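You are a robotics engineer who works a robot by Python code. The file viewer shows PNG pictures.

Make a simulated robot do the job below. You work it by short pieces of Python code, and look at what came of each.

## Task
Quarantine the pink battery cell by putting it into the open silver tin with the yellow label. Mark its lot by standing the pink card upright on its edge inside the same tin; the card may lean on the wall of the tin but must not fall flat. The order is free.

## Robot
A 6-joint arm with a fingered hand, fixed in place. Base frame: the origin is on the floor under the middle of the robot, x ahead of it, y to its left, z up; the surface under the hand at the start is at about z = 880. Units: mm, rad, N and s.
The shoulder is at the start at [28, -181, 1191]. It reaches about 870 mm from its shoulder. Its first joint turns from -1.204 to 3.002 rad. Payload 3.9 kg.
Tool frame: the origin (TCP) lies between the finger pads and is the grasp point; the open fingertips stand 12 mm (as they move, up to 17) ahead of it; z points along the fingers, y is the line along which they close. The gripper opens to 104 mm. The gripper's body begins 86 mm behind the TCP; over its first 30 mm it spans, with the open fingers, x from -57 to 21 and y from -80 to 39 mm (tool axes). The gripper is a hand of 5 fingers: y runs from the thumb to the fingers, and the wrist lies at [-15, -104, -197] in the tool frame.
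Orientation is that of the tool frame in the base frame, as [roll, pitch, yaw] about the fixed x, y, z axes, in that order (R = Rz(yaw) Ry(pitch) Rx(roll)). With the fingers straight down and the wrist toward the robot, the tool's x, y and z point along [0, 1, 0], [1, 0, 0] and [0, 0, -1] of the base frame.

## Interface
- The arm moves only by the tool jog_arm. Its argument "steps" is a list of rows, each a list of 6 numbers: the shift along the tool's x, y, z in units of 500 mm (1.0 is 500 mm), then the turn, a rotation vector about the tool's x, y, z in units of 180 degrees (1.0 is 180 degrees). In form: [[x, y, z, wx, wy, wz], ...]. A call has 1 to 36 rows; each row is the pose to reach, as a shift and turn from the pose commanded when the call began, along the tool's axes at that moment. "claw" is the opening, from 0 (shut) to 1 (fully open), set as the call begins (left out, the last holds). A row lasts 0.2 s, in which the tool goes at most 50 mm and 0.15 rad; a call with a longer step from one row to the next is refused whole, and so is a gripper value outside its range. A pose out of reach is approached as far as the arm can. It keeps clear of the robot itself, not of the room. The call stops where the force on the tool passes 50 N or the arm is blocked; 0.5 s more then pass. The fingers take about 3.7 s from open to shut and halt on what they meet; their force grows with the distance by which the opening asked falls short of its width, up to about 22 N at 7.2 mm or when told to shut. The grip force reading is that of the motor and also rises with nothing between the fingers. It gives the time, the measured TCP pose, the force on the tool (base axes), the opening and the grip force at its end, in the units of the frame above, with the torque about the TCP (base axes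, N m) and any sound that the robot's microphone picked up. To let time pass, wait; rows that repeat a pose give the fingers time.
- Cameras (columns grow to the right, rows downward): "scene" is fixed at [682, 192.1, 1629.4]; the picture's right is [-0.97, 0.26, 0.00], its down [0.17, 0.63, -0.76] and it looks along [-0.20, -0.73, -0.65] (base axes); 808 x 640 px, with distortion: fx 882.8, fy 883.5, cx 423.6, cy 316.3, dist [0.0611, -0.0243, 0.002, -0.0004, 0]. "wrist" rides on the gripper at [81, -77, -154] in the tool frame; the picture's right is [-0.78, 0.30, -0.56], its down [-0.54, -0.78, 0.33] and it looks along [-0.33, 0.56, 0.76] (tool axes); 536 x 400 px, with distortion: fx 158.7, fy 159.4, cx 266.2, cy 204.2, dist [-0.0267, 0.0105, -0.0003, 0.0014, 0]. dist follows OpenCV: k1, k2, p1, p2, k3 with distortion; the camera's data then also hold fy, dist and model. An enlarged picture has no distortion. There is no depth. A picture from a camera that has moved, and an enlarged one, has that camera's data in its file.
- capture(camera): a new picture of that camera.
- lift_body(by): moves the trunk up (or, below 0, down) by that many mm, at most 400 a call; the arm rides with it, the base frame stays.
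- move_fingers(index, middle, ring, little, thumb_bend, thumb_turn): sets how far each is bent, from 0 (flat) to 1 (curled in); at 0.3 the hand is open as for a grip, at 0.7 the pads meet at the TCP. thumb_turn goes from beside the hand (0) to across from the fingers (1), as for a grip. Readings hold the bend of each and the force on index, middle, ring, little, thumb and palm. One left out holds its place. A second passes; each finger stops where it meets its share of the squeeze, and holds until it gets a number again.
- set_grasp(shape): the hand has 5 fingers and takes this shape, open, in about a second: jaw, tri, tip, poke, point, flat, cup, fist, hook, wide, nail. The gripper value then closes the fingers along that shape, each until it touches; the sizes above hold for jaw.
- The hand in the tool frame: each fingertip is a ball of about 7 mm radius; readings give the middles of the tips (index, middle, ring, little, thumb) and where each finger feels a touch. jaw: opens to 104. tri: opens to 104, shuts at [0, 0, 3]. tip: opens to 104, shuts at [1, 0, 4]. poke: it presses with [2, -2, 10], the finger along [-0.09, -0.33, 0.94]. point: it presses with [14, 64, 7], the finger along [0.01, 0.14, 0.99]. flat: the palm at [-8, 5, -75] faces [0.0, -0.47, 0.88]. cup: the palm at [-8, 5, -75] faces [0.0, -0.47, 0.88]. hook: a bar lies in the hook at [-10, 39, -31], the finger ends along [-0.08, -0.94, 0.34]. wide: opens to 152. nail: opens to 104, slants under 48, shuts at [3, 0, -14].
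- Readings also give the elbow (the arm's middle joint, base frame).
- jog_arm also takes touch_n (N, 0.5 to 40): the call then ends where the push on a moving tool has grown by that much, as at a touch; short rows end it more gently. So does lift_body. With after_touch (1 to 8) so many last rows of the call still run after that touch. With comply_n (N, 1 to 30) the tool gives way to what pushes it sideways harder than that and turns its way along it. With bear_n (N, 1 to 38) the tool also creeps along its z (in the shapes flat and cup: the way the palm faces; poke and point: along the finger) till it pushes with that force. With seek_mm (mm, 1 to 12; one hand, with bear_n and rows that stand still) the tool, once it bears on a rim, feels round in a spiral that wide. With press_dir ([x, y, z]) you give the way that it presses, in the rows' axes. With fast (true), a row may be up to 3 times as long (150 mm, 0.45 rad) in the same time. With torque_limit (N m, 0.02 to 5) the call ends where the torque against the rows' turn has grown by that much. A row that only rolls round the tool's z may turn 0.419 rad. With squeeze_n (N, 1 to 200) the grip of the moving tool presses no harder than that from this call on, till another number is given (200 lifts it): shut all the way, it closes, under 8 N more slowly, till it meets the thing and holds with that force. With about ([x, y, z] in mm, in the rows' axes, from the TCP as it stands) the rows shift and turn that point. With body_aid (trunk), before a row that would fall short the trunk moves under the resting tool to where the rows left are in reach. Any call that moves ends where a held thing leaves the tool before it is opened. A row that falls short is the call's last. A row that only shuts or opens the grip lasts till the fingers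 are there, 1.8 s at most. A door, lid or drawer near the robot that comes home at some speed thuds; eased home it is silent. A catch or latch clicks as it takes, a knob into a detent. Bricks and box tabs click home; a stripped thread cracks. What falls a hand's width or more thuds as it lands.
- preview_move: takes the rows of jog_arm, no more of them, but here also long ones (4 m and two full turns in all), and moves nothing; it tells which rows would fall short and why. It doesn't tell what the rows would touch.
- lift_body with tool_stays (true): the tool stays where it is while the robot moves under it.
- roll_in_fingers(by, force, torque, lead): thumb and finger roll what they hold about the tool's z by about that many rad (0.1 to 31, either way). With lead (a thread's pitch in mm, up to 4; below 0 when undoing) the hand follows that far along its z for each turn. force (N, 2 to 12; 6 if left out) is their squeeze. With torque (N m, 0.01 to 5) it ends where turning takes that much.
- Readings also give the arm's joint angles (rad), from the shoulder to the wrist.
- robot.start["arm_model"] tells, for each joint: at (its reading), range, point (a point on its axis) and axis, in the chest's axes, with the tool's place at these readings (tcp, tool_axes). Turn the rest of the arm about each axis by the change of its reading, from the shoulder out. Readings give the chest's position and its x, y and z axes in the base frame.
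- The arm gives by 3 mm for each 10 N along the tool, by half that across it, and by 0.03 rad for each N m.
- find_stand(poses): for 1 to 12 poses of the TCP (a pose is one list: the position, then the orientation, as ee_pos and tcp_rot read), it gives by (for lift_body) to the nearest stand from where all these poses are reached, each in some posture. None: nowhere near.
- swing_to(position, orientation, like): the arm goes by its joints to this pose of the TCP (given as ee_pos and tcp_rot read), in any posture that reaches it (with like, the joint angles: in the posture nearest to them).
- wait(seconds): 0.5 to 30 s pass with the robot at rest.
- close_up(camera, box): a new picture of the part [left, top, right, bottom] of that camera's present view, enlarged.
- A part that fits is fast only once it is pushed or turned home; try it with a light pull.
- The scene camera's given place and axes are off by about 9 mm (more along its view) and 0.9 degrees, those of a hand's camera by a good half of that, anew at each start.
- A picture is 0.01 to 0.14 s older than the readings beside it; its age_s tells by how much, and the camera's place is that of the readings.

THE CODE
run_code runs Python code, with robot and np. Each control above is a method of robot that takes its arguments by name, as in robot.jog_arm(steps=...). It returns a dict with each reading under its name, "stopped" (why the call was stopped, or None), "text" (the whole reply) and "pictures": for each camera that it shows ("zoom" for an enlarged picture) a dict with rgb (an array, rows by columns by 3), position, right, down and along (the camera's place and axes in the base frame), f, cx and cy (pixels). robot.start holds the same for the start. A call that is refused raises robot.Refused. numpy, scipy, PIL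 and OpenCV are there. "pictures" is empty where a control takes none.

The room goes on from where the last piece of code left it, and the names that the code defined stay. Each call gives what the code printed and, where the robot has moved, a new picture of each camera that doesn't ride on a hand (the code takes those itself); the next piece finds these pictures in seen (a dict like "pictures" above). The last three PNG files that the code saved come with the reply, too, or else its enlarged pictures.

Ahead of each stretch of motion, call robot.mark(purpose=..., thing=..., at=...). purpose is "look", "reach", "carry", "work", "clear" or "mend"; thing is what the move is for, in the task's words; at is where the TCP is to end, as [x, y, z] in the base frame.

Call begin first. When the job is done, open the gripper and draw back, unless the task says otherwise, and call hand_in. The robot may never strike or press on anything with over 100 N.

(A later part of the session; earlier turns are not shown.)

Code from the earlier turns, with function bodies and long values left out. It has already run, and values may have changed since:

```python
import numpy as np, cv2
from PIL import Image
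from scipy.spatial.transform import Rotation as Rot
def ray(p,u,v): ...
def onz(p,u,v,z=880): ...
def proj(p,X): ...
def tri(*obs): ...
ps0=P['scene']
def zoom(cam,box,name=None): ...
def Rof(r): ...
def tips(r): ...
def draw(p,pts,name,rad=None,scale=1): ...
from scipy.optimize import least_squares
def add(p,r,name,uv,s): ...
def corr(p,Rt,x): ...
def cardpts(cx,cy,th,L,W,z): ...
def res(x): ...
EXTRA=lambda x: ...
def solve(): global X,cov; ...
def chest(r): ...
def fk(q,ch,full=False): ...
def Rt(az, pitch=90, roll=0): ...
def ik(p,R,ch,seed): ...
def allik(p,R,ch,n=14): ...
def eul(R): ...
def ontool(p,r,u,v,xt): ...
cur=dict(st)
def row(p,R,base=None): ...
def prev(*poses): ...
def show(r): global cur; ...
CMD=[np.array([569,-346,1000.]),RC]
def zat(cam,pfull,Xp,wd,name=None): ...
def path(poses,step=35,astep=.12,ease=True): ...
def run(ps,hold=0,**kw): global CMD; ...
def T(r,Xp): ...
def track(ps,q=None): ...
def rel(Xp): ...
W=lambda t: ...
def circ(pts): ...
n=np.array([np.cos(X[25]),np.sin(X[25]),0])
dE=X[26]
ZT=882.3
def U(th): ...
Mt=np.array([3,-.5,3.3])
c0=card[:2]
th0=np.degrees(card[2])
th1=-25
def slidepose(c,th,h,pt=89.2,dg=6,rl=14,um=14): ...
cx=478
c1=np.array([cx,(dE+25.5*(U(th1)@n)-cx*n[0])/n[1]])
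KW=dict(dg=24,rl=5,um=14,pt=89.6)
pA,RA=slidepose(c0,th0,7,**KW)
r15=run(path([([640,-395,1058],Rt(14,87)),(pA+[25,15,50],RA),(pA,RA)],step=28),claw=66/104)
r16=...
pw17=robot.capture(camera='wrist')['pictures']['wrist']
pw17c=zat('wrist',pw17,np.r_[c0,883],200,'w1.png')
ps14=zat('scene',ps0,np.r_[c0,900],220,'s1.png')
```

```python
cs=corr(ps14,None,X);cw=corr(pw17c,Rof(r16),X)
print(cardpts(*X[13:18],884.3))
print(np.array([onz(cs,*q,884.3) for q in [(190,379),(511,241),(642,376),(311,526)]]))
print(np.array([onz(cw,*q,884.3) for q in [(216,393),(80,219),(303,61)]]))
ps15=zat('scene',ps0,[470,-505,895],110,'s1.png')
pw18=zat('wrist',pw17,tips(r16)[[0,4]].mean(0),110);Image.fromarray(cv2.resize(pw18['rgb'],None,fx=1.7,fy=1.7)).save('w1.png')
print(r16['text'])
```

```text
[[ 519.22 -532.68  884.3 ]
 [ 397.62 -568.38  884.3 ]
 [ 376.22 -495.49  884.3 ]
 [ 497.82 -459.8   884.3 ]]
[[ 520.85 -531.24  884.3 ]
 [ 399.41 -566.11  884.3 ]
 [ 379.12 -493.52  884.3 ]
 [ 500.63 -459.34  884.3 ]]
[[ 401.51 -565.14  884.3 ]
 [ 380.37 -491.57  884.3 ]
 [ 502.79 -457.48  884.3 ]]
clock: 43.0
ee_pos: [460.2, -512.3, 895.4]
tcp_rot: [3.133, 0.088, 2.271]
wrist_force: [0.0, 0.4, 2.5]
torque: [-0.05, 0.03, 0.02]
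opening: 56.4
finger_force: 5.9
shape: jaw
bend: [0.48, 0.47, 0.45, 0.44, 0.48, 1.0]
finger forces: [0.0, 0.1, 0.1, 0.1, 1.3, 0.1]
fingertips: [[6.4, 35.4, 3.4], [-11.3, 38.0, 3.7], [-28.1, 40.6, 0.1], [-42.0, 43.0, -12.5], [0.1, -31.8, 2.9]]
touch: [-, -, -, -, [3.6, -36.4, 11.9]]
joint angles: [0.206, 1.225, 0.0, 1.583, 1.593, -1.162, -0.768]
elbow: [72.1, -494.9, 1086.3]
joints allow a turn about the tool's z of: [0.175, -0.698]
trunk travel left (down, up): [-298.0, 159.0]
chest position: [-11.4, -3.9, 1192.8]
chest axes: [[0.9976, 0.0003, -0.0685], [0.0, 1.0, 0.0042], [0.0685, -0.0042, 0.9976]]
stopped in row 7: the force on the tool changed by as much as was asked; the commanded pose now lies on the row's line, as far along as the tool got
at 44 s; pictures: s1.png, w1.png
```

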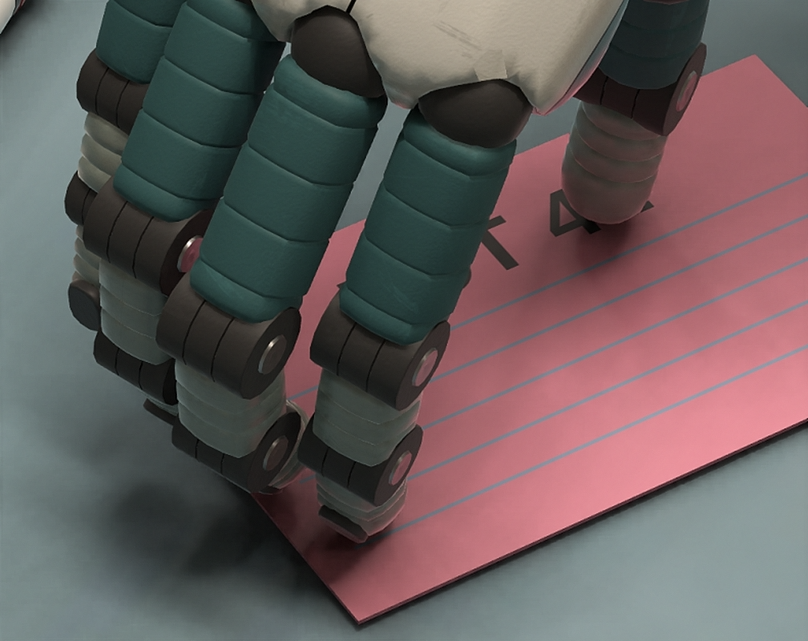

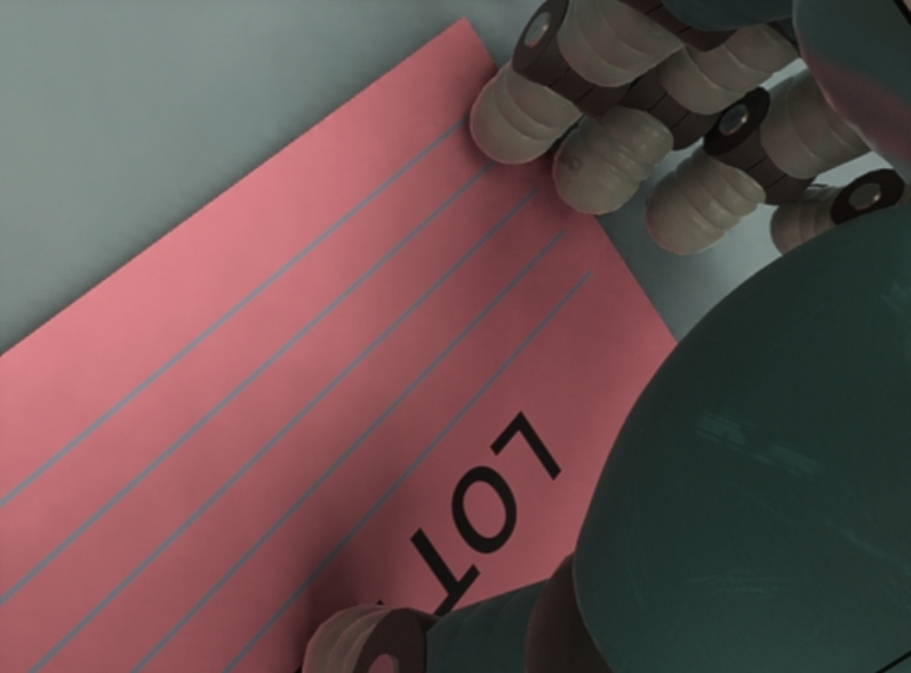

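```python
KW['pt']=90.0
c0b=c0+[2.5,1.7];th0b=th0-.5
pB,RB=slidepose(c0,th0,0,**KW);pB[2]=CMD[0][2];pB[:2]=CMD[0][:2]
dRp=RA.T@RB
robot.mark(purpose='work',thing='pink card',at=slidepose(c1,th1,0,**KW)[0].tolist())
r17=run([(pB,CMD[1]@dRp)],hold=2,claw=64/104,bear_n=6,press_dir=list(CMD[1].T@[0,0,-1]))
CMD=[np.array(r17['ee_pos']),Rof(r17)]
print(r17['text'])
ps15=zat('scene',ps0,np.r_[c0,900],220,'s1.png')
```

```text
stopped stopped in row 3: the held thing left the tool; the commanded pose is now the measured one
clock 44.9
ee_pos [463.3, -512.9, 895.5]
tcp_rot [3.13, 0.087, 2.279]
wrist_force [-0.1, 0.6, 1.2]
torque [-0.04, 0.05, 0.0]
opening 64.5
finger_force 0.0
finger forces [0.0, 0.1, 0.0, 0.0, 1.6, 0.1]
fingertips [[6.0, 44.4, 4.0], [-11.1, 39.2, 3.3], [-28.1, 40.6, 0.1], [-43.3, 40.6, -11.3], [0.0, -39.8, 2.6]]
joint angles [0.223, 1.21, 0.0, 1.574, 1.585, -1.18, -0.782]
chest position [-10.9, -3.9, 1192.7]
mean force [-0.35, 0.72, 6.64]
touch [None, None, None, None, [4.3, -45.1, 11.0]]
joints allow a turn about the tool's z of [0.349, -0.698]
stopped in row 3 the held thing left the tool; the commanded pose is now the measured one
clock: 44.9
ee_pos: [463.3, -512.9, 895.5]
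tcp_rot: [3.13, 0.087, 2.279]
wrist_force: [-0.1, 0.6, 1.2]
mean force: [-0.35, 0.72, 6.64]
torque: [-0.04, 0.05, 0.0]
opening: 64.5
finger_force: 0.0
shape: jaw
bend: [0.41, 0.46, 0.45, 0.45, 0.47, 1.0]
finger forces: [0.0, 0.1, 0.0, 0.0, 1.6, 0.1]
fingertips: [[6.0, 44.4, 4.0], [-11.1, 39.2, 3.3], [-28.1, 40.6, 0.1], [-43.3, 40.6, -11.3], [0.0, -39.8, 2.6]]
touch: [-, -, -, -, [4.3, -45.1, 11.0]]
joint angles: [0.223, 1.21, 0.0, 1.574, 1.585, -1.18, -0.782]
elbow: [73.5, -492.0, 1080.2]
joints allow a turn about the tool's z of: [0.349, -0.698]
trunk travel left (down, up): [-298.0, 159.0]
chest position: [-10.9, -3.9, 1192.7]
chest axes: [[0.9976, 0.0004, -0.069], [-0.0001, 1.0, 0.0041], [0.069, -0.0041, 0.9976]]
stopped in row 3: the held thing left the tool; the commanded pose is now the measured one
at 45 s; pictures: scene, s1.png
```

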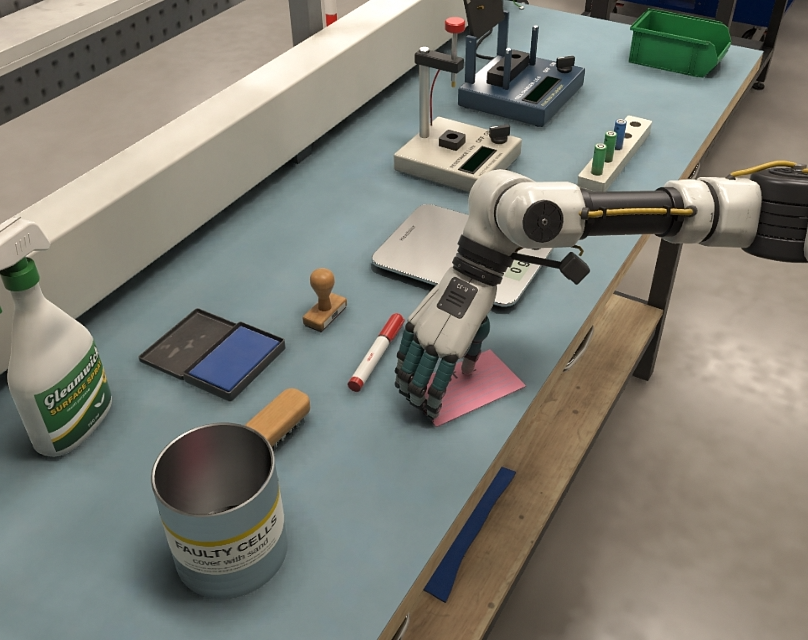

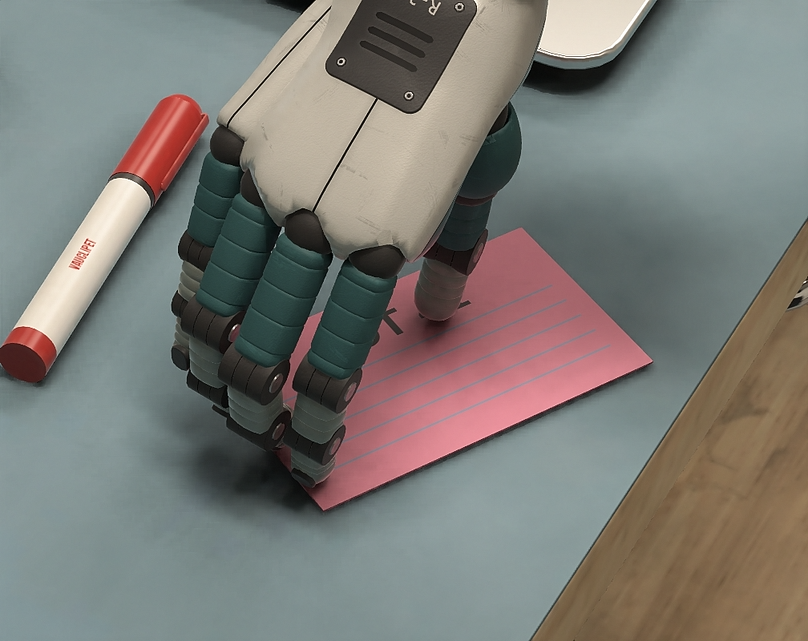

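```python
def fitcard(obs,z=883.5):
    # obs: list of (corner index, world point)
    f=lambda x:np.concatenate([(cardpts(*x,126.8,76,z)[i]-p)[:2] for i,p in obs])
    s=least_squares(f,[450,-480,0]);return s.x[:2],np.degrees(s.x[2]),np.abs(s.fun).max()
cs=corr(ps15,None,X)
cN,thN,e=fitcard([(i,onz(cs,*q,883.5)) for i,q in [(1,(521,228)),(2,(653,362)),(3,(323,510))]]);print(cN,thN,e)
def oncard(r,t,c,th):
    p=np.array(r['ee_pos'])+np.array(t)@Rof(r).T-np.r_[c,883.5];return np.c_[p@U(th),p@U(th+90),p[:,2]]
print(oncard(r17,r17['fingertips'],cN,thN));print(oncard(r17,[[4.3,-45.1,11],[10,50,12],[-7,42,13]],cN,thN))
pw18=zat('wrist',pw17,tips(r17)[[0,4]].mean(0),130);Image.fromarray(cv2.resize(pw18['rgb'],None,fx=1.5,fy=1.5)).save('w1.png')
ps16=zat('scene',ps0,[485,-490,890],100,'s1.png')
```

```text
[ 444.35 -518.87] 15.587202792923238 0.2843397310474529
[[ 57.75  24.58   8.01]
 [ 60.2    6.99  10.13]
 [ 68.47  -7.53  14.81]
 [ 74.33 -20.42  27.49]
 [-16.07 -16.38   8.95]]
[[-22.29 -15.36   0.15]
 [ 61.51  29.97  -0.25]
 [ 61.47  11.16   0.14]]
at 45 s; pictures: w1.png, s1.png
```

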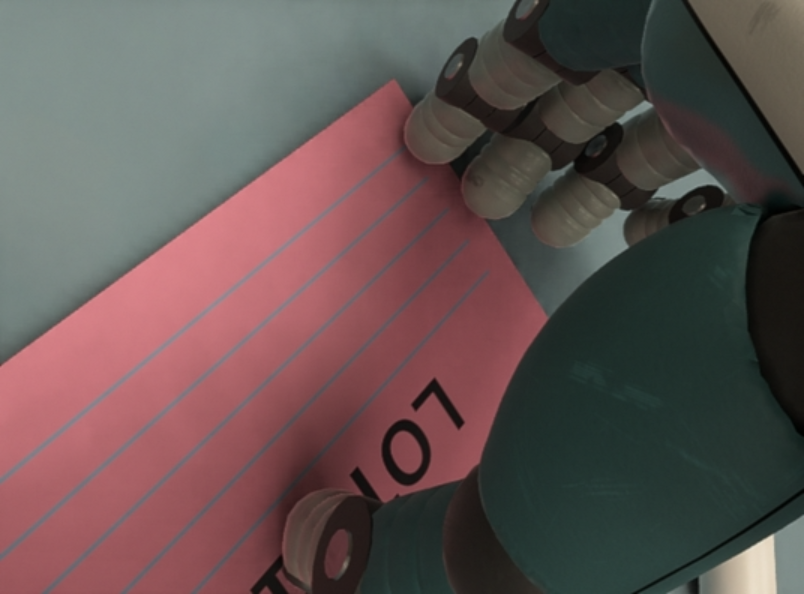

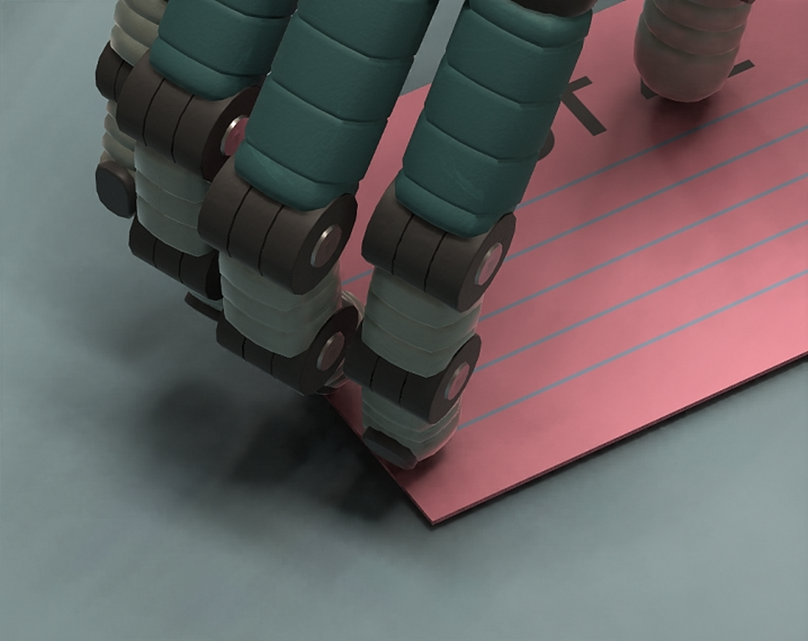

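```python
r18=robot.move_fingers(index=.47,middle=.49);show(r18)
CMD=[np.array(r18['ee_pos']),Rof(r18)]
def Rz(d): return Rot.from_euler('z',d,degrees=True).as_matrix()
az_=np.degrees(r18['tcp_rot'][2])-90
Rh=Rt(az_,90.2)@Rot.from_rotvec([0,np.radians(-5),0]).as_matrix();ph=CMD[0].copy()
def carried(c,th,cA,thA,p,R):
    Q=Rz(th-thA);return np.r_[c,0]+Q@(p-np.r_[cA,0]),Q@R
ts=[0,0,0]+list(np.linspace(0,.55,13)[1:])
ps=[carried(cN+(c1-cN)*t,thN+(th1-thN)*min(1,t/.85),cN,thN,ph,Rh) for t in ts]
print(track(ps)[::4])
r19=run(ps,bear_n=6,press_dir=list(CMD[1].T@[0,0,-1]))
print(CMD[0],eul(CMD[1]))
pw19=robot.capture(camera='wrist')['pictures']['wrist']
pw19c=zat('wrist',pw19,np.r_[cN+(c1-cN)*.55,883],220,'w1.png')
ps17=zat('scene',ps0,np.r_[cN+(c1-cN)*.55,900],220,'s1.png')
```

```text
stopped None
clock 46.1
ee_pos [463.3, -512.2, 895.8]
tcp_rot [3.13, 0.087, 2.279]
wrist_force [0.2, 0.9, -0.2]
torque [0.01, -0.04, -0.01]
opening 63.9
finger_force 0.3
finger forces [0.1, 0.1, 0.0, 0.1, 0.0, 0.0]
fingertips [[5.8, 36.8, 4.1], [-11.6, 35.6, 4.2], [-28.1, 40.6, 0.1], [-43.3, 40.6, -11.3], [-0.1, -41.7, 3.5]]
joint angles [0.216, 1.215, 0.0, 1.578, 1.59, -1.173, -0.78]
chest position [-11.2, -4.0, 1192.8]
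mean force [0.18, 0.13, 0.29]
[[ 0.25  1.19  0.    1.55  1.56 -1.22 -0.79  0.  ]
 [ 0.21  1.2   0.    1.62  1.51 -1.15 -0.66  0.  ]
 [ 0.15  1.2   0.    1.73  1.36 -1.07 -0.39  0.  ]
 [ 0.14  1.13  0.    1.82  1.15 -1.1  -0.12  0.  ]]
stopped None
clock 49.7
ee_pos [482.4, -459.6, 893.1]
tcp_rot [-3.135, 0.098, 1.822]
wrist_force [-0.1, -1.8, 5.4]
torque [0.0, 0.1, 0.03]
opening 64.6
finger_force 2.3
finger forces [1.6, 0.0, 0.0, 0.0, 3.4, 0.0]
fingertips [[5.8, 36.8, 4.1], [-11.6, 34.2, 4.1], [-28.1, 40.6, 0.1], [-43.3, 40.6, -11.3], [-1.6, -42.3, 2.2]]
joint angles [0.15, 1.063, 0.0, 1.871, 1.005, -1.157, -0.003]
chest position [-11.9, -5.3, 1193.3]
touch [[9.3, 38.9, 11.9], None, None, None, [2.0, -46.9, 10.9]]
joints allow a turn about the tool's z of [2.094, -1.222]
[ 482.8  -458.24  895.8 ] [-3.138088661446333, 0.08726592958885138, 1.8209416540633858]
at 50 s; pictures: scene, w1.png, s1.png
```

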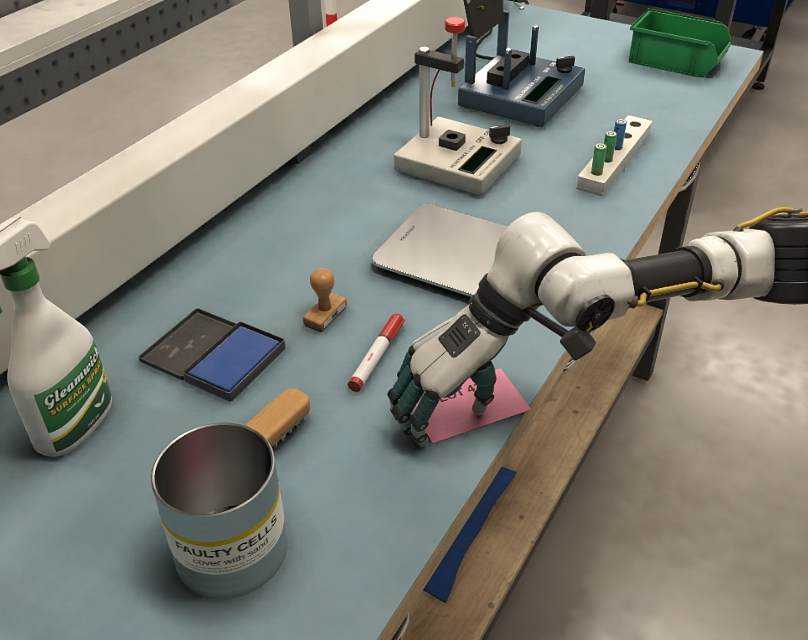

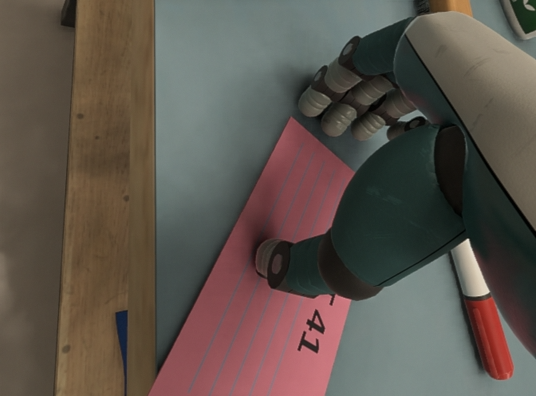

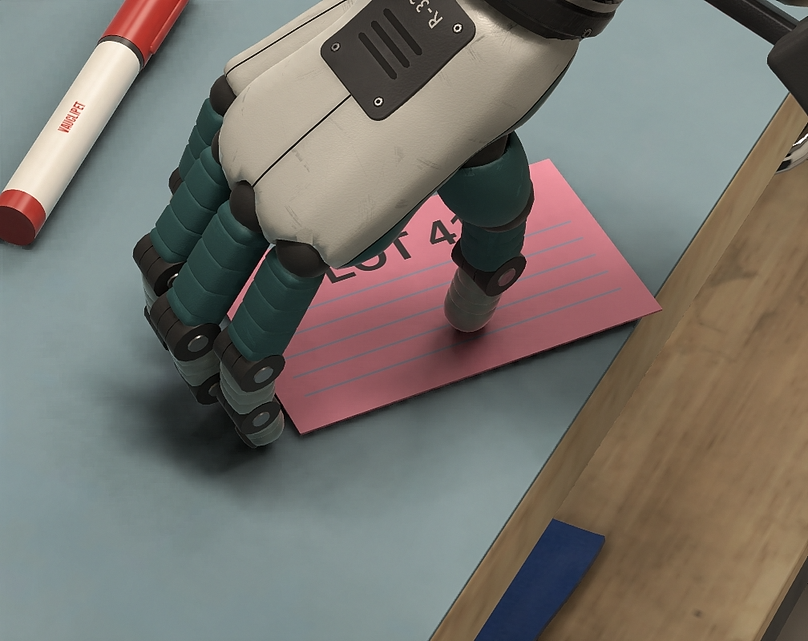

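```python
cs=corr(ps17,None,X)
cM,thM,e=fitcard([(i,onz(cs,*q,883.5)) for i,q in [(1,(548,158)),(2,(662,309)),(3,(301,434))]]);print(cM,thM,e,'inside',cM@n[:2]-dE)
print(onz(corr(pw19c,Rof(r19),X),291,116,883.5),cardpts(*cM,np.radians(thM),126.8,76,883.5)[3])
print(oncard(r19,[r19['touch'][0],r19['touch'][4]],cM,thM),(np.array(r19['ee_pos'])+Rof(r19)@r19['touch'][4])@n-dE)
for dx in (-15,0,15):
  cF=np.array([cM[0]+dx,(dE+17-(cM[0]+dx)*n[0])/n[1]])
  for az in (thM,thM-10):
    for pt in (0,10):
        R=Rt(az,pt);pp=np.r_[cF,883]-U(thM)*47+U(thM+90)*13-R@[0,0,3.3]
        print(dx,az,pt,pp,'out',dE-pp@n,ik(pp,R,chest(cur),[-.4,.6,0,1.7,.7,1,0]),ik(pp-U(az)*45,R,chest(cur),[-.4,.6,0,1.7,.7,1,0]),robot.find_stand(poses=[list(pp)+eul(R),list(pp-U(az)*45)+eul(R)])['text'])
```

```text
[ 448.73 -489.74] 9.1051310556168 0.11904444799603198 inside 63.72117814230592
[ 507.75 -440.86  883.5 ] [ 505.32 -442.18  883.5 ]
[[75.92 36.04 -3.41]
 [-8.85 21.05 -1.14]] 41.481286239368956
-15 9.1051310556168 0 [ 382.01 -433.79  883.  ] out 23.016721402949997 (array([-0.38,  0.65,  0.  ,  1.47,  0.49,  1.2 ,  0.22]), np.float64(2.0901164514256953e-11)) (array([-0.53,  0.71,  0.  ,  1.52,  0.57,  1.29,  0.16]), np.float64(3.45588105703153e-13)) by: 0.0
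-15 9.1051310556168 10 [ 382.06 -433.78  883.57] out 22.987334204435456 (array([-0.55,  0.8 ,  0.  ,  1.67,  0.68,  1.02,  0.08]), np.float64(3.136568126363755e-13)) (array([-0.72,  0.89,  0.  ,  1.72,  0.78,  1.17,  0.01]), np.float64(1.5271128728818832e-13)) by: 0.0
-15 -0.8948689443831999 0 [ 381.97 -433.22  883.  ] out 23.451604319852436 (array([-0.43,  0.61,  0.  ,  1.6 ,  0.64,  1.12, -0.04]), np.float64(2.852127759546788e-13)) (array([-0.58,  0.66,  0.  ,  1.68,  0.69,  1.21, -0.08]), np.float64(3.652672761674806e-13)) by: 0.0
-15 -0.8948689443831999 10 [ 382.02 -433.22  883.57] out 23.415610272653794 (array([-0.59,  0.78,  0.  ,  1.81,  0.9 ,  0.97, -0.22]), np.float64(2.855000079826378e-13)) (array([-0.76,  0.85,  0.  ,  1.87,  0.95,  1.11, -0.26]), np.float64(3.273566427003726e-13)) by: 0.0
0 9.1051310556168 0 [ 397.01 -418.8   883.  ] out 23.016721402949997 (array([-0.34,  0.61,  0.  ,  1.48,  0.44,  1.15,  0.21]), np.float64(1.8193946374948972e-11)) (array([-0.49,  0.67,  0.  ,  1.54,  0.53,  1.24,  0.16]), np.float64(2.697531633891687e-13)) by: 0.0
0 9.1051310556168 10 [ 397.06 -418.79  883.57] out 22.987334204435456 (array([-0.5 ,  0.75,  0.  ,  1.68,  0.63,  0.96,  0.08]), np.float64(2.29582509071797e-13)) (array([-0.67,  0.84,  0.  ,  1.74,  0.74,  1.09,  0.01]), np.float64(2.011022151821653e-12)) by: 0.0
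0 -0.8948689443831999 0 [ 396.97 -418.22  883.  ] out 23.451604319852436 (array([-0.38,  0.56,  0.  ,  1.61,  0.59,  1.07, -0.04]), np.float64(2.5174074179128576e-13)) (array([-0.53,  0.61,  0.  ,  1.69,  0.65,  1.15, -0.09]), np.float64(2.7394121454715238e-12)) by: 0.0
0 -0.8948689443831999 10 [ 397.02 -418.22  883.57] out 23.41561027265368 (array([-0.53,  0.72,  0.  ,  1.82,  0.85,  0.9 , -0.23]), np.float64(1.6938629484622921e-13)) (array([-0.7 ,  0.79,  0.  ,  1.89,  0.91,  1.03, -0.27]), np.float64(2.0766757123372297e-11)) by: 0.0
15 9.1051310556168 0 [ 412.01 -403.8   883.  ] out 23.016721402949997 (array([-0.3 ,  0.56,  0.  ,  1.48,  0.4 ,  1.1 ,  0.22]), np.float64(4.114615703317649e-13)) (array([-0.45,  0.63,  0.  ,  1.56,  0.49,  1.18,  0.16]), np.float64(3.639894119371321e-13)) by: 0.0
15 9.1051310556168 10 [ 412.06 -403.79  883.57] out 22.98733420443557 (array([-0.44,  0.69,  0.  ,  1.68,  0.57,  0.9 ,  0.1 ]), np.float64(2.4399437475795986e-13)) (array([-0.61,  0.79,  0.  ,  1.75,  0.69,  1.02,  0.01]), np.float64(2.6715061201089577e-13)) by: 0.0
15 -0.8948689443831999 0 [ 411.97 -403.23  883.  ] out 23.45160431985255 (array([-0.34,  0.51,  0.  ,  1.61,  0.54,  1.02, -0.04]), np.float64(3.2630502433949154e-13)) (array([-0.49,  0.56,  0.  ,  1.7 ,  0.6 ,  1.1 , -0.09]), np.float64(2.0792705225733042e-13)) by: 0.0
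15 -0.8948689443831999 10 [ 412.02 -403.23  883.57] out 23.415610272653794 (array([-0.48,  0.65,  0.  ,  1.82,  0.8 ,  0.83, -0.23]), np.float64(5.03520978720728e-13)) (array([-0.64,  0.72,  0.  ,  1.9 ,  0.87,  0.95, -0.28]), np.float64(2.8605983356928504e-13)) by: 0.0
at 50 s; pictures: scene
```

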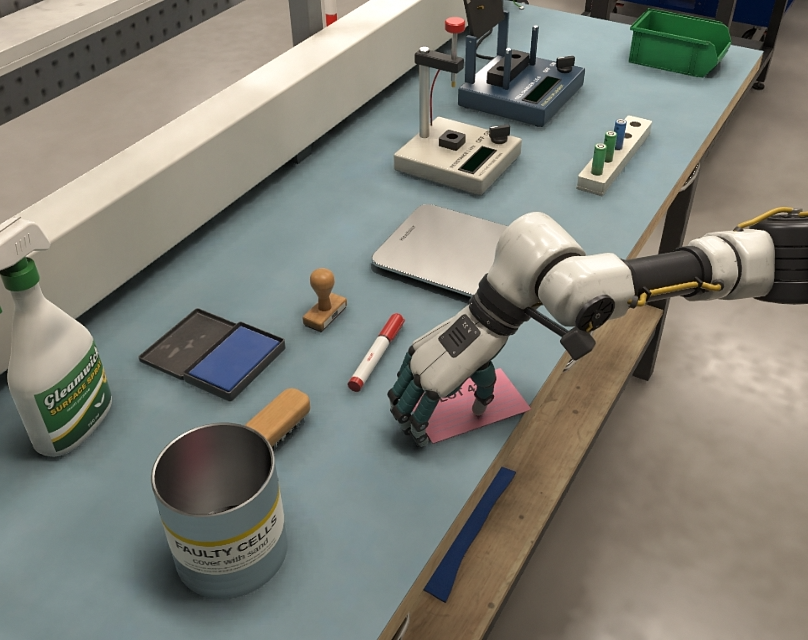

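```python
CMD=[np.array([CMD[0][0],CMD[0][1],892.0]),CMD[1]]
RP=Rt(30,90);con=np.r_[cM,883.5]+U(thM)*5-U(thM+90)*8
pP=con+[0,0,7]-RP@[0,-71,-2]
robot.mark(purpose='mend',thing='pink card',at=pP.tolist())
r20=run(path([(CMD[0]+[2,0,9],CMD[1]),([pP[0],pP[1],904],RP)],step=9,astep=.06),claw=1.0)
r21=robot.move_fingers(index=.1,middle=.08,ring=.1,little=.15,thumb_bend=.2);show(r21);print(tips(r21))
ps18=zat('scene',ps0,pP+[0,0,20],280,'s1.png')
ps19=zat('scene',ps0,tips(r21)[4],100,'s2.png')
pw20=robot.capture(camera='wrist')['pictures']['wrist']
pw20c=zat('wrist',pw20,tips(r21)[4],120,'w1.png')
```

```text
stopped None
clock 51.6
ee_pos [515.9, -461.5, 901.7]
tcp_rot [-3.137, 0.003, 2.093]
wrist_force [-0.3, 0.0, 0.3]
torque [0.03, -0.01, 0.02]
opening 98.9
finger_force 0.1
finger forces [0.0, 0.0, 0.0, 0.0, 0.1, 0.0]
fingertips [[6.2, 57.6, 2.7], [-10.8, 59.0, 4.4], [-28.6, 59.1, 0.7], [-41.7, 55.6, -18.0], [-0.5, -60.5, 2.5]]
joint angles [0.487, 0.89, 0.0, 1.571, 1.19, -1.421, -0.482]
chest position [-11.0, -5.0, 1193.5]
joints allow a turn about the tool's z of [2.443, -0.873]
stopped None
clock 52.9
ee_pos [516.3, -461.4, 901.6]
tcp_rot [-3.137, 0.003, 2.092]
wrist_force [0.3, -0.2, -0.2]
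torque [-0.04, -0.03, 0.0]
opening 119.0
finger_force 0.1
finger forces [0.1, 0.0, 0.0, 0.1, 0.1, 0.1]
fingertips [[8.1, 66.2, 0.1], [-11.3, 92.5, -7.9], [-31.2, 86.7, -12.8], [-46.3, 61.4, -21.6], [-1.1, -67.7, -1.8]]
joint angles [0.489, 0.89, 0.0, 1.569, 1.19, -1.421, -0.482]
chest position [-10.9, -5.1, 1193.5]
mean force [-0.13, -0.05, 0.08]
[[ 569.68 -421.41  901.17]
 [ 602.16 -425.1   909.11]
 [ 607.05 -445.23  914.1 ]
 [ 592.65 -470.88  923.06]
 [ 458.14 -496.05  903.71]]
at 53 s; pictures: scene, s1.png, s2.png, w1.png
```

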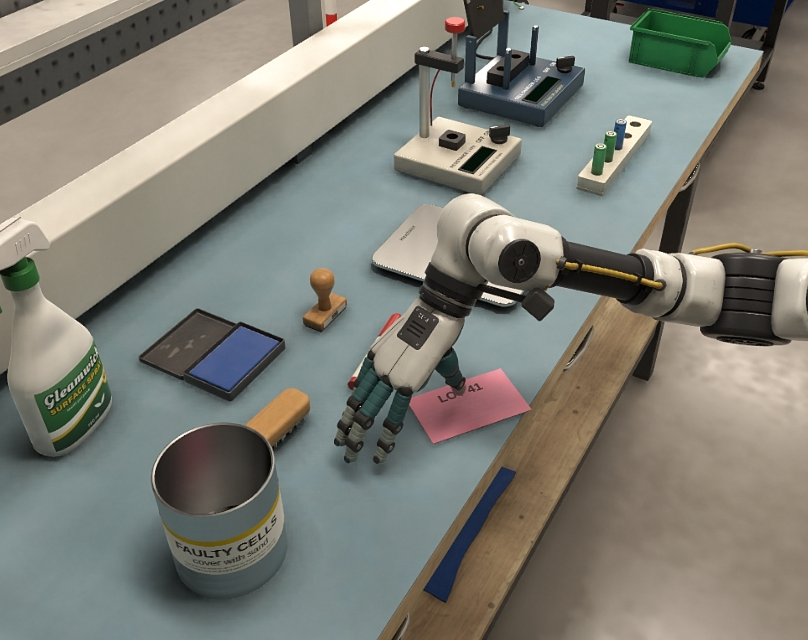

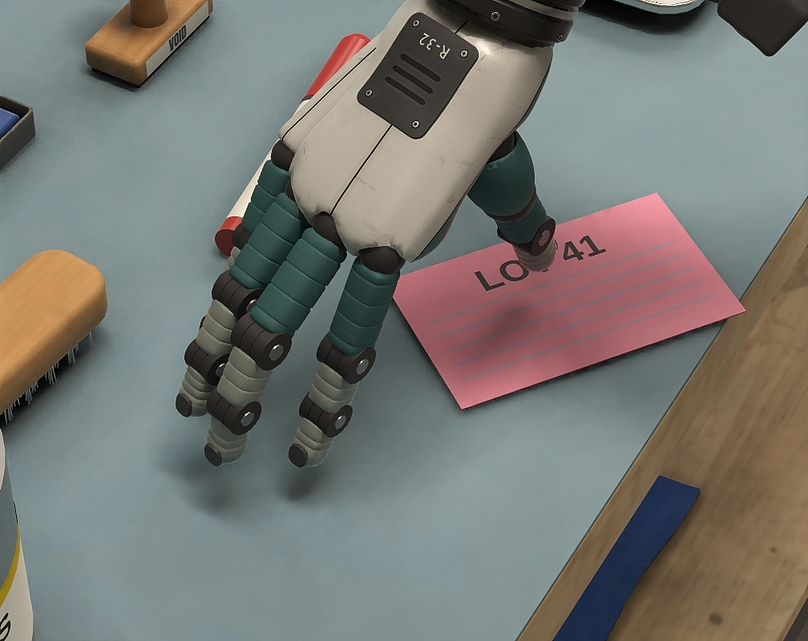

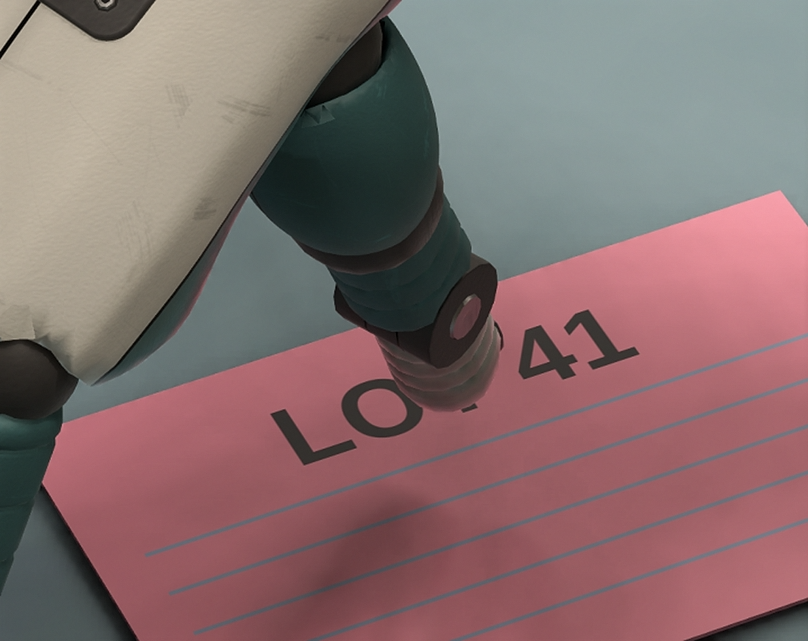

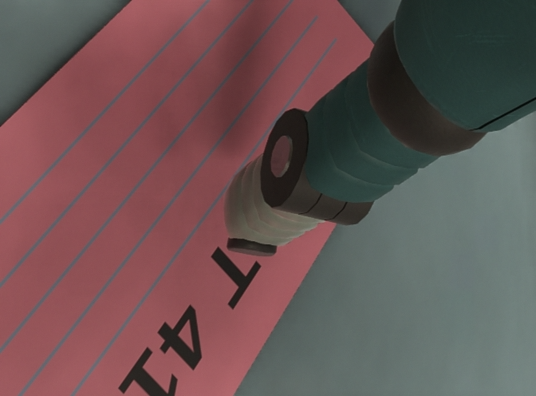

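```python
RP=Rt(30,87);pP=CMD[0].copy();pP[2]=889
robot.mark(purpose='work',thing='pink card',at=(pP+[-18,48,3]).tolist())
r22=run([(pP+[0,0,11],Rt(30,88.5)),(pP+[0,0,8],RP)]+[(pP+[0,0,z],RP) for z in np.arange(7,-1,-1.)],touch_n=2)
print(r22.get('touch'),tips(r22))
tt=r22.get('touch')
if tt and tt[4] is not None:
    d_=np.array(tt[4])-r22['fingertips'][4];print('contact offset',d_)
    if np.linalg.norm(d_)<8.6:
        mv=np.array([-18,48.,0]);print('progress',mv@n)
        p_,R_=CMD
        r23=run([(p_,R_)]+[(p_+mv*t,R_) for t in np.r_[.03,np.linspace(.1,.95,11),1]],bear_n=3,press_dir=list(R_.T@[0,0,-1]))
ps20=zat('scene',ps0,np.r_[cM+[-15,40],900],220,'s1.png')
pw21=robot.capture(camera='wrist')['pictures']['wrist']
pw21c=zat('wrist',pw21,tips(cur)[4],260,'w1.png')
```

```text
stopped stopped in row 10: the force on the tool changed by as much as was asked; the commanded pose now lies on the row's line, as far along as the tool got
clock 55.5
ee_pos [516.5, -461.5, 890.7]
tcp_rot [3.099, 0.004, 2.091]
wrist_force [0.2, -1.1, 0.8]
torque [-0.02, 0.13, 0.05]
opening 130.7
finger_force 1.6
finger forces [0.0, 0.0, 0.0, 0.0, 2.1, 0.1]
fingertips [[9.4, 80.9, -9.2], [-10.3, 94.5, -9.9], [-31.2, 86.7, -12.8], [-47.7, 66.9, -27.5], [-1.6, -63.3, -0.8]]
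joint angles [0.429, 0.918, 0.0, 1.574, 1.243, -1.325, -0.501]
chest position [-11.2, -5.1, 1193.5]
touch [None, None, None, None, [-1.7, -64.6, 5.0]]
joints allow a turn about the tool's z of [2.443, -0.873]
stopped in row 10 the force on the tool changed by as much as was asked; the commanded pose now lies on the row's line, as far along as the tool got
[None, None, None, None, [-1.7, -64.6, 5.0]] [[ 581.6  -413.32  903.3 ]
 [ 603.15 -423.67  904.66]
 [ 606.67 -445.73  907.3 ]
 [ 597.13 -470.14  921.21]
 [ 462.39 -494.35  888.81]]
contact offset [-0.1 -1.3  5.8]
progress -46.6724938347945
stopped None
clock 58.7
ee_pos [496.6, -413.8, 890.6]
tcp_rot [3.093, 0.006, 2.092]
wrist_force [0.5, -0.3, 3.8]
torque [-0.11, 0.19, 0.09]
opening 137.3
finger_force 0.8
finger forces [0.0, 0.0, 0.1, 0.0, 2.7, 0.0]
fingertips [[9.4, 86.6, -14.1], [-10.3, 94.5, -9.9], [-31.2, 86.7, -12.8], [-47.7, 66.9, -27.5], [-2.0, -65.2, -0.9]]
joint angles [0.288, 0.953, 0.0, 1.792, 1.22, -1.253, -0.332]
chest position [-11.5, -4.8, 1193.5]
touch [None, None, None, None, [-2.6, -64.5, 4.6]]
joints allow a turn about the tool's z of [2.094, -1.047]
at 59 s; pictures: scene, s1.png, w1.png
```

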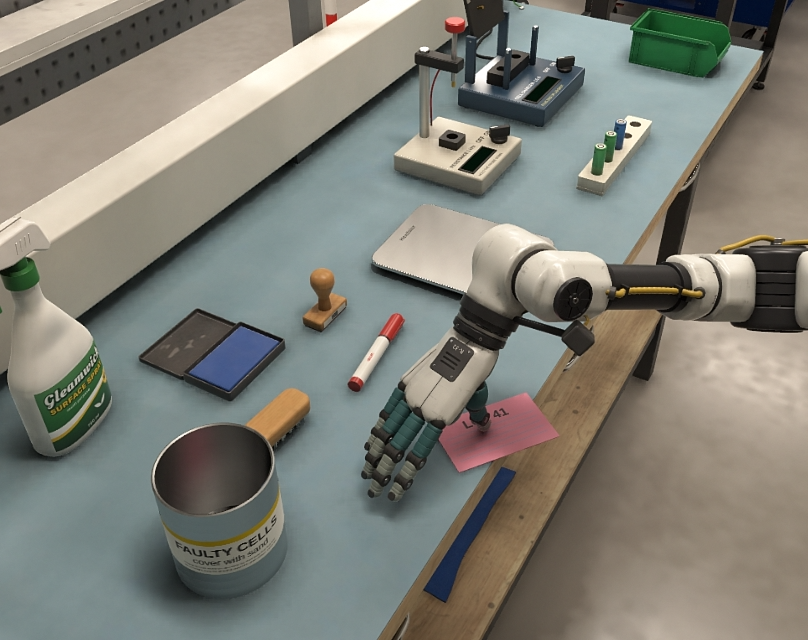

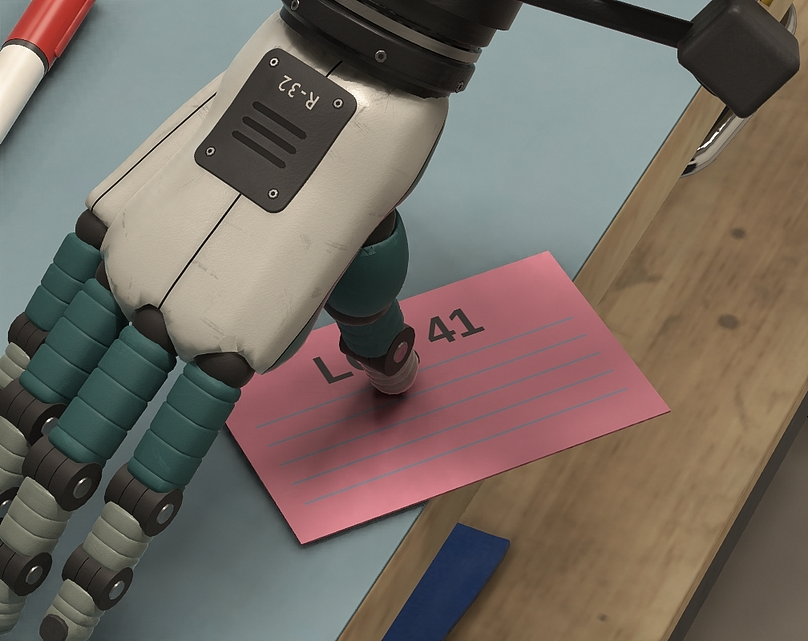

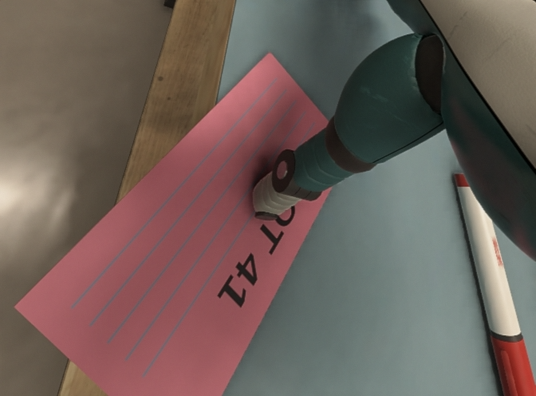

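```python
cs=corr(ps20,None,X)
cF,thF,e=fitcard([(i,onz(cs,*q,883.3)) for i,q in [(1,(548,251)),(2,(671,410)),(3,(301,544))]]);print(cF,thF,e,'inside',cF@n[:2]-dE)
print('edge check',[onz(cs,*q,882.3)@n-dE for q in [(574,277),(335,640),(690,106)]])
RK=Rt(thF-3,0)
pK=np.r_[cF,882.8]-U(thF)*47+U(thF+90)*13-RK@[0,0,3.3];print(pK,dE-pK@n)
def handpts(op):
    h=op/2+8
    return np.array([[6,h,4,8],[-11,h,4,8],[-28,h,0,8],[-42,h,-12,8],[0,-h,3,9],[0,-h*.7-16,-19,10],[0,-40,-48,14],[0,-35,-70,18],[-11,38+h*.5,-36,10],[-48,22+h*.4,-45,9],[-47,15,-78,11],[10,28,-78,11],[-42,-20,-100,16],[-35,-60,-115,22],[0,-60,-115,22],[-15,-65,-145,38],[-15,-104,-197,60],[81,-77,-154,26]])
def clear(p,R,op):
    H=handpts(op);Wp=p+H[:,:3]@R.T
    a_=dE-Wp@n;b_=Wp[:,2]-ZT
    dt=np.where((a_>0)&(b_>0),np.hypot(a_,b_),np.maximum(a_,b_))-H[:,3]
    q=Wp-np.r_[cF,883];dc=np.linalg.norm(np.c_[np.maximum(abs(q@U(thF))-63.5,0),np.maximum(abs(q@U(thF+90))-38,0),q[:,2]],axis=1)-H[:,3]
    return round(dt.min()),int(dt.argmin()),round(dc.min()),int(dc.argmin())
print('at pinch',clear(pK,RK,40),clear(pK,RK,0))
qn=np.array(cur['joint angles'])
for pl,Rl in [(np.array([470,-390,945.]),Rt(22,72)),(np.array([450,-385,945.]),Rt(18,60)),(np.array([480,-400,960.]),Rt(25,80))]:
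    CM=CMD;tr=track(path([(CMD[0]+[0,0,18],CMD[1]),(pl,Rl)],step=15));qs=tr[-1,:7];print(tr[-1],tr[:,7].max(),[clear(p,R,80) for p,R in path([(CMD[0]+[0,0,18],CMD[1]),(pl,Rl)],step=15)])
    pp=pK-RK[:,2]*45-n*10
    qp,e=ik(pp,RK,chest(cur),[-.4,.6,0,1.7,.7,1,0]);print(qp,e)
    for s_ in np.linspace(0,1,11):
        p,RR,pts=fk(qs+(qp-qs)*s_,chest(cur),True);print('  ',p,clear(p,RR,42),pts[3])
```

```text
[ 432.75 -442.5 ] 9.081170586289883 0.20660074545457974 inside 19.019577808509894
edge check [np.float64(0.7176506331639985), np.float64(0.9342835531887204), np.float64(-0.41506211651051217)]
[ 381.01 -437.44  882.8 ] 21.1482275545211
at pinch (10, 4, 19, 4) (0, 2, -1, 4)
[-0.19  1.52  0.    2.02  1.32 -0.46  0.12 24.91] 24.90642537150911 [(2, 4, 1, 4), (14, 4, 13, 4), (22, 4, 21, 4), (29, 4, 28, 4), (34, 4, 33, 4), (37, 4, 35, 4)]
[-0.58  0.7   0.    1.59  0.62  1.28  0.08] 2.8962114024944247e-13
   [ 490.02 -385.85  939.39] (38, 4, 37, 4) [  52.4  -511.55 1166.75]
   [ 506.18 -390.81  933.69] (28, 4, 27, 4) [  43.49 -508.97 1140.14]
   [ 515.11 -398.81  928.98] (19, 4, 19, 4) [  32.67 -504.21 1114.51]
   [ 516.43 -408.78  924.53] (12, 4, 12, 4) [  20.08 -497.29 1090.12]
   [ 510.   -419.48  919.82] (5, 4, 4, 4) [   5.89 -488.27 1067.22]
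   [ 495.92 -429.61  914.57] (-3, 4, -3, 4) [  -9.7  -477.2  1046.04]
   [ 474.57 -437.92  908.71] (-10, 4, -9, 5) [ -26.48 -464.16 1026.77]
   [ 446.49 -443.33  902.34] (-18, 5, -11, 6) [ -44.22 -449.23 1009.6 ]
   [ 412.37 -445.01  895.68] (-13, 4, 6, 6) [ -62.64 -432.52  994.66]
   [ 373.   -442.38  889.04] (15, 4, 14, 4) [ -81.49 -414.14  982.09]
   [ 329.19 -435.13  882.8 ] (37, 3, 36, 0) [-100.49 -394.2   971.94]
[-0.39  1.38  0.    1.77 -0.46  0.14  1.72 46.67] 46.671412786472935 [(2, 4, 1, 4), (14, 4, 13, 4), (19, 4, 18, 4), (23, 4, 23, 4), (26, 4, 26, 4), (31, 4, 27, 4), (36, 4, 28, 4)]
[-0.58  0.7   0.    1.59  0.62  1.28  0.08] 2.8962114024944247e-13
   [ 489.62 -376.25  925.44] (18, 4, 21, 4) [  27.29 -506.12 1122.83]
   [ 472.28 -367.6   906.71] (8, 4, 16, 4) [  15.88 -501.11 1103.35]
   [ 456.2  -358.94  893.99] (15, 1, 18, 5) [   3.93 -494.62 1084.61]
   [ 441.66 -352.01  886.66] (11, 2, 14, 6) [  -8.48 -486.68 1066.73]
   [ 428.56 -348.37  883.75] (16, 3, 13, 6) [ -21.27 -477.31 1049.78]
   [ 416.41 -349.3   884.04] (18, 16, 7, 7) [ -34.33 -466.57 1033.86]
   [ 404.31 -355.69  886.11] (23, 16, 9, 7) [ -47.59 -454.51 1019.04]
   [ 391.07 -367.98  888.45] (32, 12, 18, 6) [ -60.93 -441.17 1005.39]
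   [ 375.21 -385.98  889.54] (36, 3, 23, 5) [ -74.27 -426.63  992.95]
   [ 355.11 -408.87  888.03] (36, 3, 18, 4) [ -87.49 -410.95  981.79]
   [ 329.19 -435.13  882.8 ] (37, 3, 36, 0) [-100.49 -394.2   971.94]
[-0.09  1.56  0.    1.99  1.52 -0.62 -0.03  4.07] 4.074925879814381 [(2, 4, 1, 4), (16, 4, 15, 4), (28, 4, 28, 4), (40, 4, 40, 4), (52, 4, 51, 4), (57, 4, 57, 4)]
[-0.58  0.7   0.    1.59  0.62  1.28  0.08] 2.8962114024944247e-13
   [ 483.08 -399.58  959.49] (61, 4, 60, 4) [  56.99 -512.02 1182.73]
   [ 506.56 -405.27  948.77] (45, 4, 44, 4) [  50.66 -510.41 1153.63]
   [ 521.46 -414.07  939.88] (32, 4, 32, 4) [  41.64 -506.39 1125.43]
   [ 527.16 -424.76  931.97] (21, 4, 22, 4) [  30.08 -499.97 1098.5 ]
   [ 523.42 -435.84  924.48] (10, 4, 12, 4) [  16.17 -491.21 1073.22]
   [ 510.37 -445.71  917.07] (0, 4, 0, 4) [   0.15 -480.17 1049.92]
   [ 488.47 -452.91  909.63] (-9, 4, -9, 4) [ -17.69 -466.94 1028.89]
   [ 458.45 -456.16  902.24] (-19, 13, -12, 6) [ -37.04 -451.6  1010.38]
   [ 421.23 -454.56  895.1 ] (-25, 4, 3, 6) [ -57.54 -434.28  994.63]
   [ 377.81 -447.59  888.5 ] (8, 4, 15, 4) [ -78.82 -415.1   981.77]
   [ 329.19 -435.13  882.8 ] (37, 3, 36, 0) [-100.49 -394.2   971.94]
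at 59 s; pictures: none, as the robot has not moved
```

```python
import itertools
ch=chest(cur);outs=[]
Ss=[]
for x_,y_,z_,az,pt in itertools.product((450,490),(-340,-300),(930,970),(10,25),(50,62,75)):
    q,e=ik(np.array([x_,y_,z_],float),Rt(az,pt),ch,[.2,.7,0,2,1,-1.1,-.2])
    if e<.1 and q[1]<1.1 and q[3]<2.35 and q[5]<-.3: Ss.append(((x_,y_,z_,az,pt),q))
Es=[]
for b_,o_,dz,pt in itertools.product((45,),(10,35),(0,20),(0,12)):
    p=pK-RK[:,2]*b_-n*o_+[0,0,dz];q,e=ik(p,Rt(thF-3,pt),ch,[-.4,.6,0,1.7,.7,1,0])
    if e<.1: Es.append(((b_,o_,dz,pt),q))
for (sa,qs),(ea,qp) in itertools.product(Ss,Es):
    F=[fk(qs+(qp-qs)*s_,ch) for s_ in np.linspace(0,1,11)]
    cl=np.array([clear(p,R,42) for p,R in F]);L=sum(np.linalg.norm(a[0]-b[0]) for a,b in zip(F,F[1:]))+np.linalg.norm(F[0][0]-CMD[0])+np.linalg.norm(F[-1][0]-pK)
    outs.append((round(L),cl[:,0].min(),cl[:,2].min(),sa,ea,qs))
print(len(Ss))
for o in sorted([o for o in outs if min(o[1:3])>=28],key=lambda o:o[0])[:14]: print(o)
```

```text
12
(425, np.int64(29), np.int64(28), (490, -340, 930, 10, 62), (45, 35, 20, 12), array([-0.23,  1.06,  0.  ,  2.17,  0.39, -0.57,  0.68]))
(459, np.int64(49), np.int64(38), (490, -300, 930, 10, 50), (45, 35, 20, 12), array([-0.21,  0.73,  0.  ,  2.2 ,  0.2 , -0.49,  0.51]))
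(462, np.int64(38), np.int64(32), (490, -300, 930, 10, 62), (45, 35, 20, 12), array([-0.08,  0.76,  0.  ,  2.26,  0.43, -0.84,  0.39]))
(505, np.int64(60), np.int64(35), (490, -300, 970, 10, 62), (45, 35, 20, 12), array([-0.05,  0.89,  0.  ,  2.31,  0.46, -0.88,  0.52]))
(506, np.int64(67), np.int64(41), (490, -300, 970, 10, 50), (45, 35, 20, 12), array([-0.21,  0.88,  0.  ,  2.25,  0.13, -0.52,  0.73]))
at 59 s; pictures: none, as the robot has not moved
```

```python
S=(np.array([490,-305,945.]),Rt(11,60));E=(pK-RK[:,2]*45-n*35+[0,0,20],Rt(thF-3,12))
pu=CMD[0]+[0,0,14];Ru=CMD[1]
keep=CMD;CMD=[pu,Ru]
ps=path([([500,-365,932],Rt(22,77)),S],step=22,astep=.11);CMD=keep
tr=track([(pu,Ru)]+ps);print(tr,[clear(p,R,100)[::2] for p,R in ps])
qp,e=ik(*E,ch,[-.4,.6,0,1.7,.7,1,0]);print(qp,e,[clear(*fk(tr[-1,:7]+(qp-tr[-1,:7])*s_,ch),50)[::2] for s_ in np.linspace(0,1,11)])
pv=prev((pu,Ru),*ps);fs=robot.find_stand(poses=[list(E[0])+eul(E[1]),list(pK)+eul(RK)])['text'];print(pv,fs)
if pv.startswith('every') and tr[:,7].max()<.1 and tr[:,1].max()<1.35 and fs.startswith('by: 0'):
    robot.mark(purpose='reach',thing='pink card',at=pK.tolist())
    r24=run([(CMD[0]+[0,0,5],Ru),(pu,Ru)])
    r25=run(ps,claw=42/104)
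```

```text
[[ 0.32  0.96  0.    1.79  1.23 -1.28 -0.32  0.  ]
 [ 0.28  0.99  0.    1.84  1.23 -1.22 -0.26  0.  ]
 [ 0.19  1.04  0.    1.94  1.2  -1.08 -0.12  0.  ]
 [ 0.11  1.08  0.    2.02  1.12 -0.95  0.02  0.  ]
 [ 0.01  1.1   0.    2.11  0.96 -0.82  0.2   0.  ]
 [-0.07  1.07  0.    2.18  0.74 -0.74  0.38  0.  ]
 [-0.12  0.96  0.    2.24  0.52 -0.73  0.49  0.  ]
 [-0.13  0.88  0.    2.26  0.42 -0.73  0.5   0.  ]] [(12, 12), (20, 19), (25, 26), (33, 39), (43, 55), (56, 74), (63, 83)]
[-1.    1.1   0.    1.97  1.06  1.31 -0.29] 4.745179787508785e-13 [(60, 89), (56, 94), (50, 76), (52, 59), (54, 44), (57, 36), (59, 40), (61, 45), (62, 40), (64, 38), (70, 49)]
every row is in reach
fingertips at the last pose, as now bent (base frame): [[554.0, -283.0, 1000.0], [566.0, -301.0, 1001.0], [561.0, -323.0, 999.0], [541.0, -344.0, 1001.0], [434.0, -318.0, 912.0]] by: 0.0
stopped None
clock 59.4
ee_pos [496.9, -412.3, 903.3]
tcp_rot [3.089, 0.004, 2.092]
wrist_force [0.2, -0.2, 0.2]
torque [0.0, -0.02, 0.0]
opening 135.4
finger_force 0.0
finger forces [0.0, 0.0, 0.0, 0.0, 0.0, 0.1]
fingertips [[9.4, 86.6, -14.1], [-10.3, 94.5, -9.9], [-31.2, 86.7, -12.8], [-47.7, 66.9, -27.5], [-1.2, -63.6, -0.4]]
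joint angles [0.295, 0.977, 0.0, 1.81, 1.241, -1.258, -0.307]
chest position [-11.3, -4.9, 1193.5]
joints allow a turn about the tool's z of [2.094, -0.873]
stopped None
clock 62.1
ee_pos [489.9, -305.6, 944.7]
tcp_rot [2.611, -0.004, 1.763]
wrist_force [-0.1, -0.1, -0.7]
torque [0.0, -0.02, 0.02]
opening 41.2
finger_force 0.1
finger forces [0.1, 0.0, 0.0, 0.1, 0.0, 0.0]
fingertips [[5.9, 28.1, 3.8], [-10.4, 28.3, 4.1], [-28.1, 27.8, 0.3], [-43.1, 31.0, -11.8], [-0.5, -29.2, 2.6]]
joint angles [-0.126, 0.867, 0.0, 2.269, 0.415, -0.737, 0.496]
chest position [-11.1, -4.2, 1193.7]
joints allow a turn about the tool's z of [1.92, -1.92]
at 62 s; pictures: scene
```

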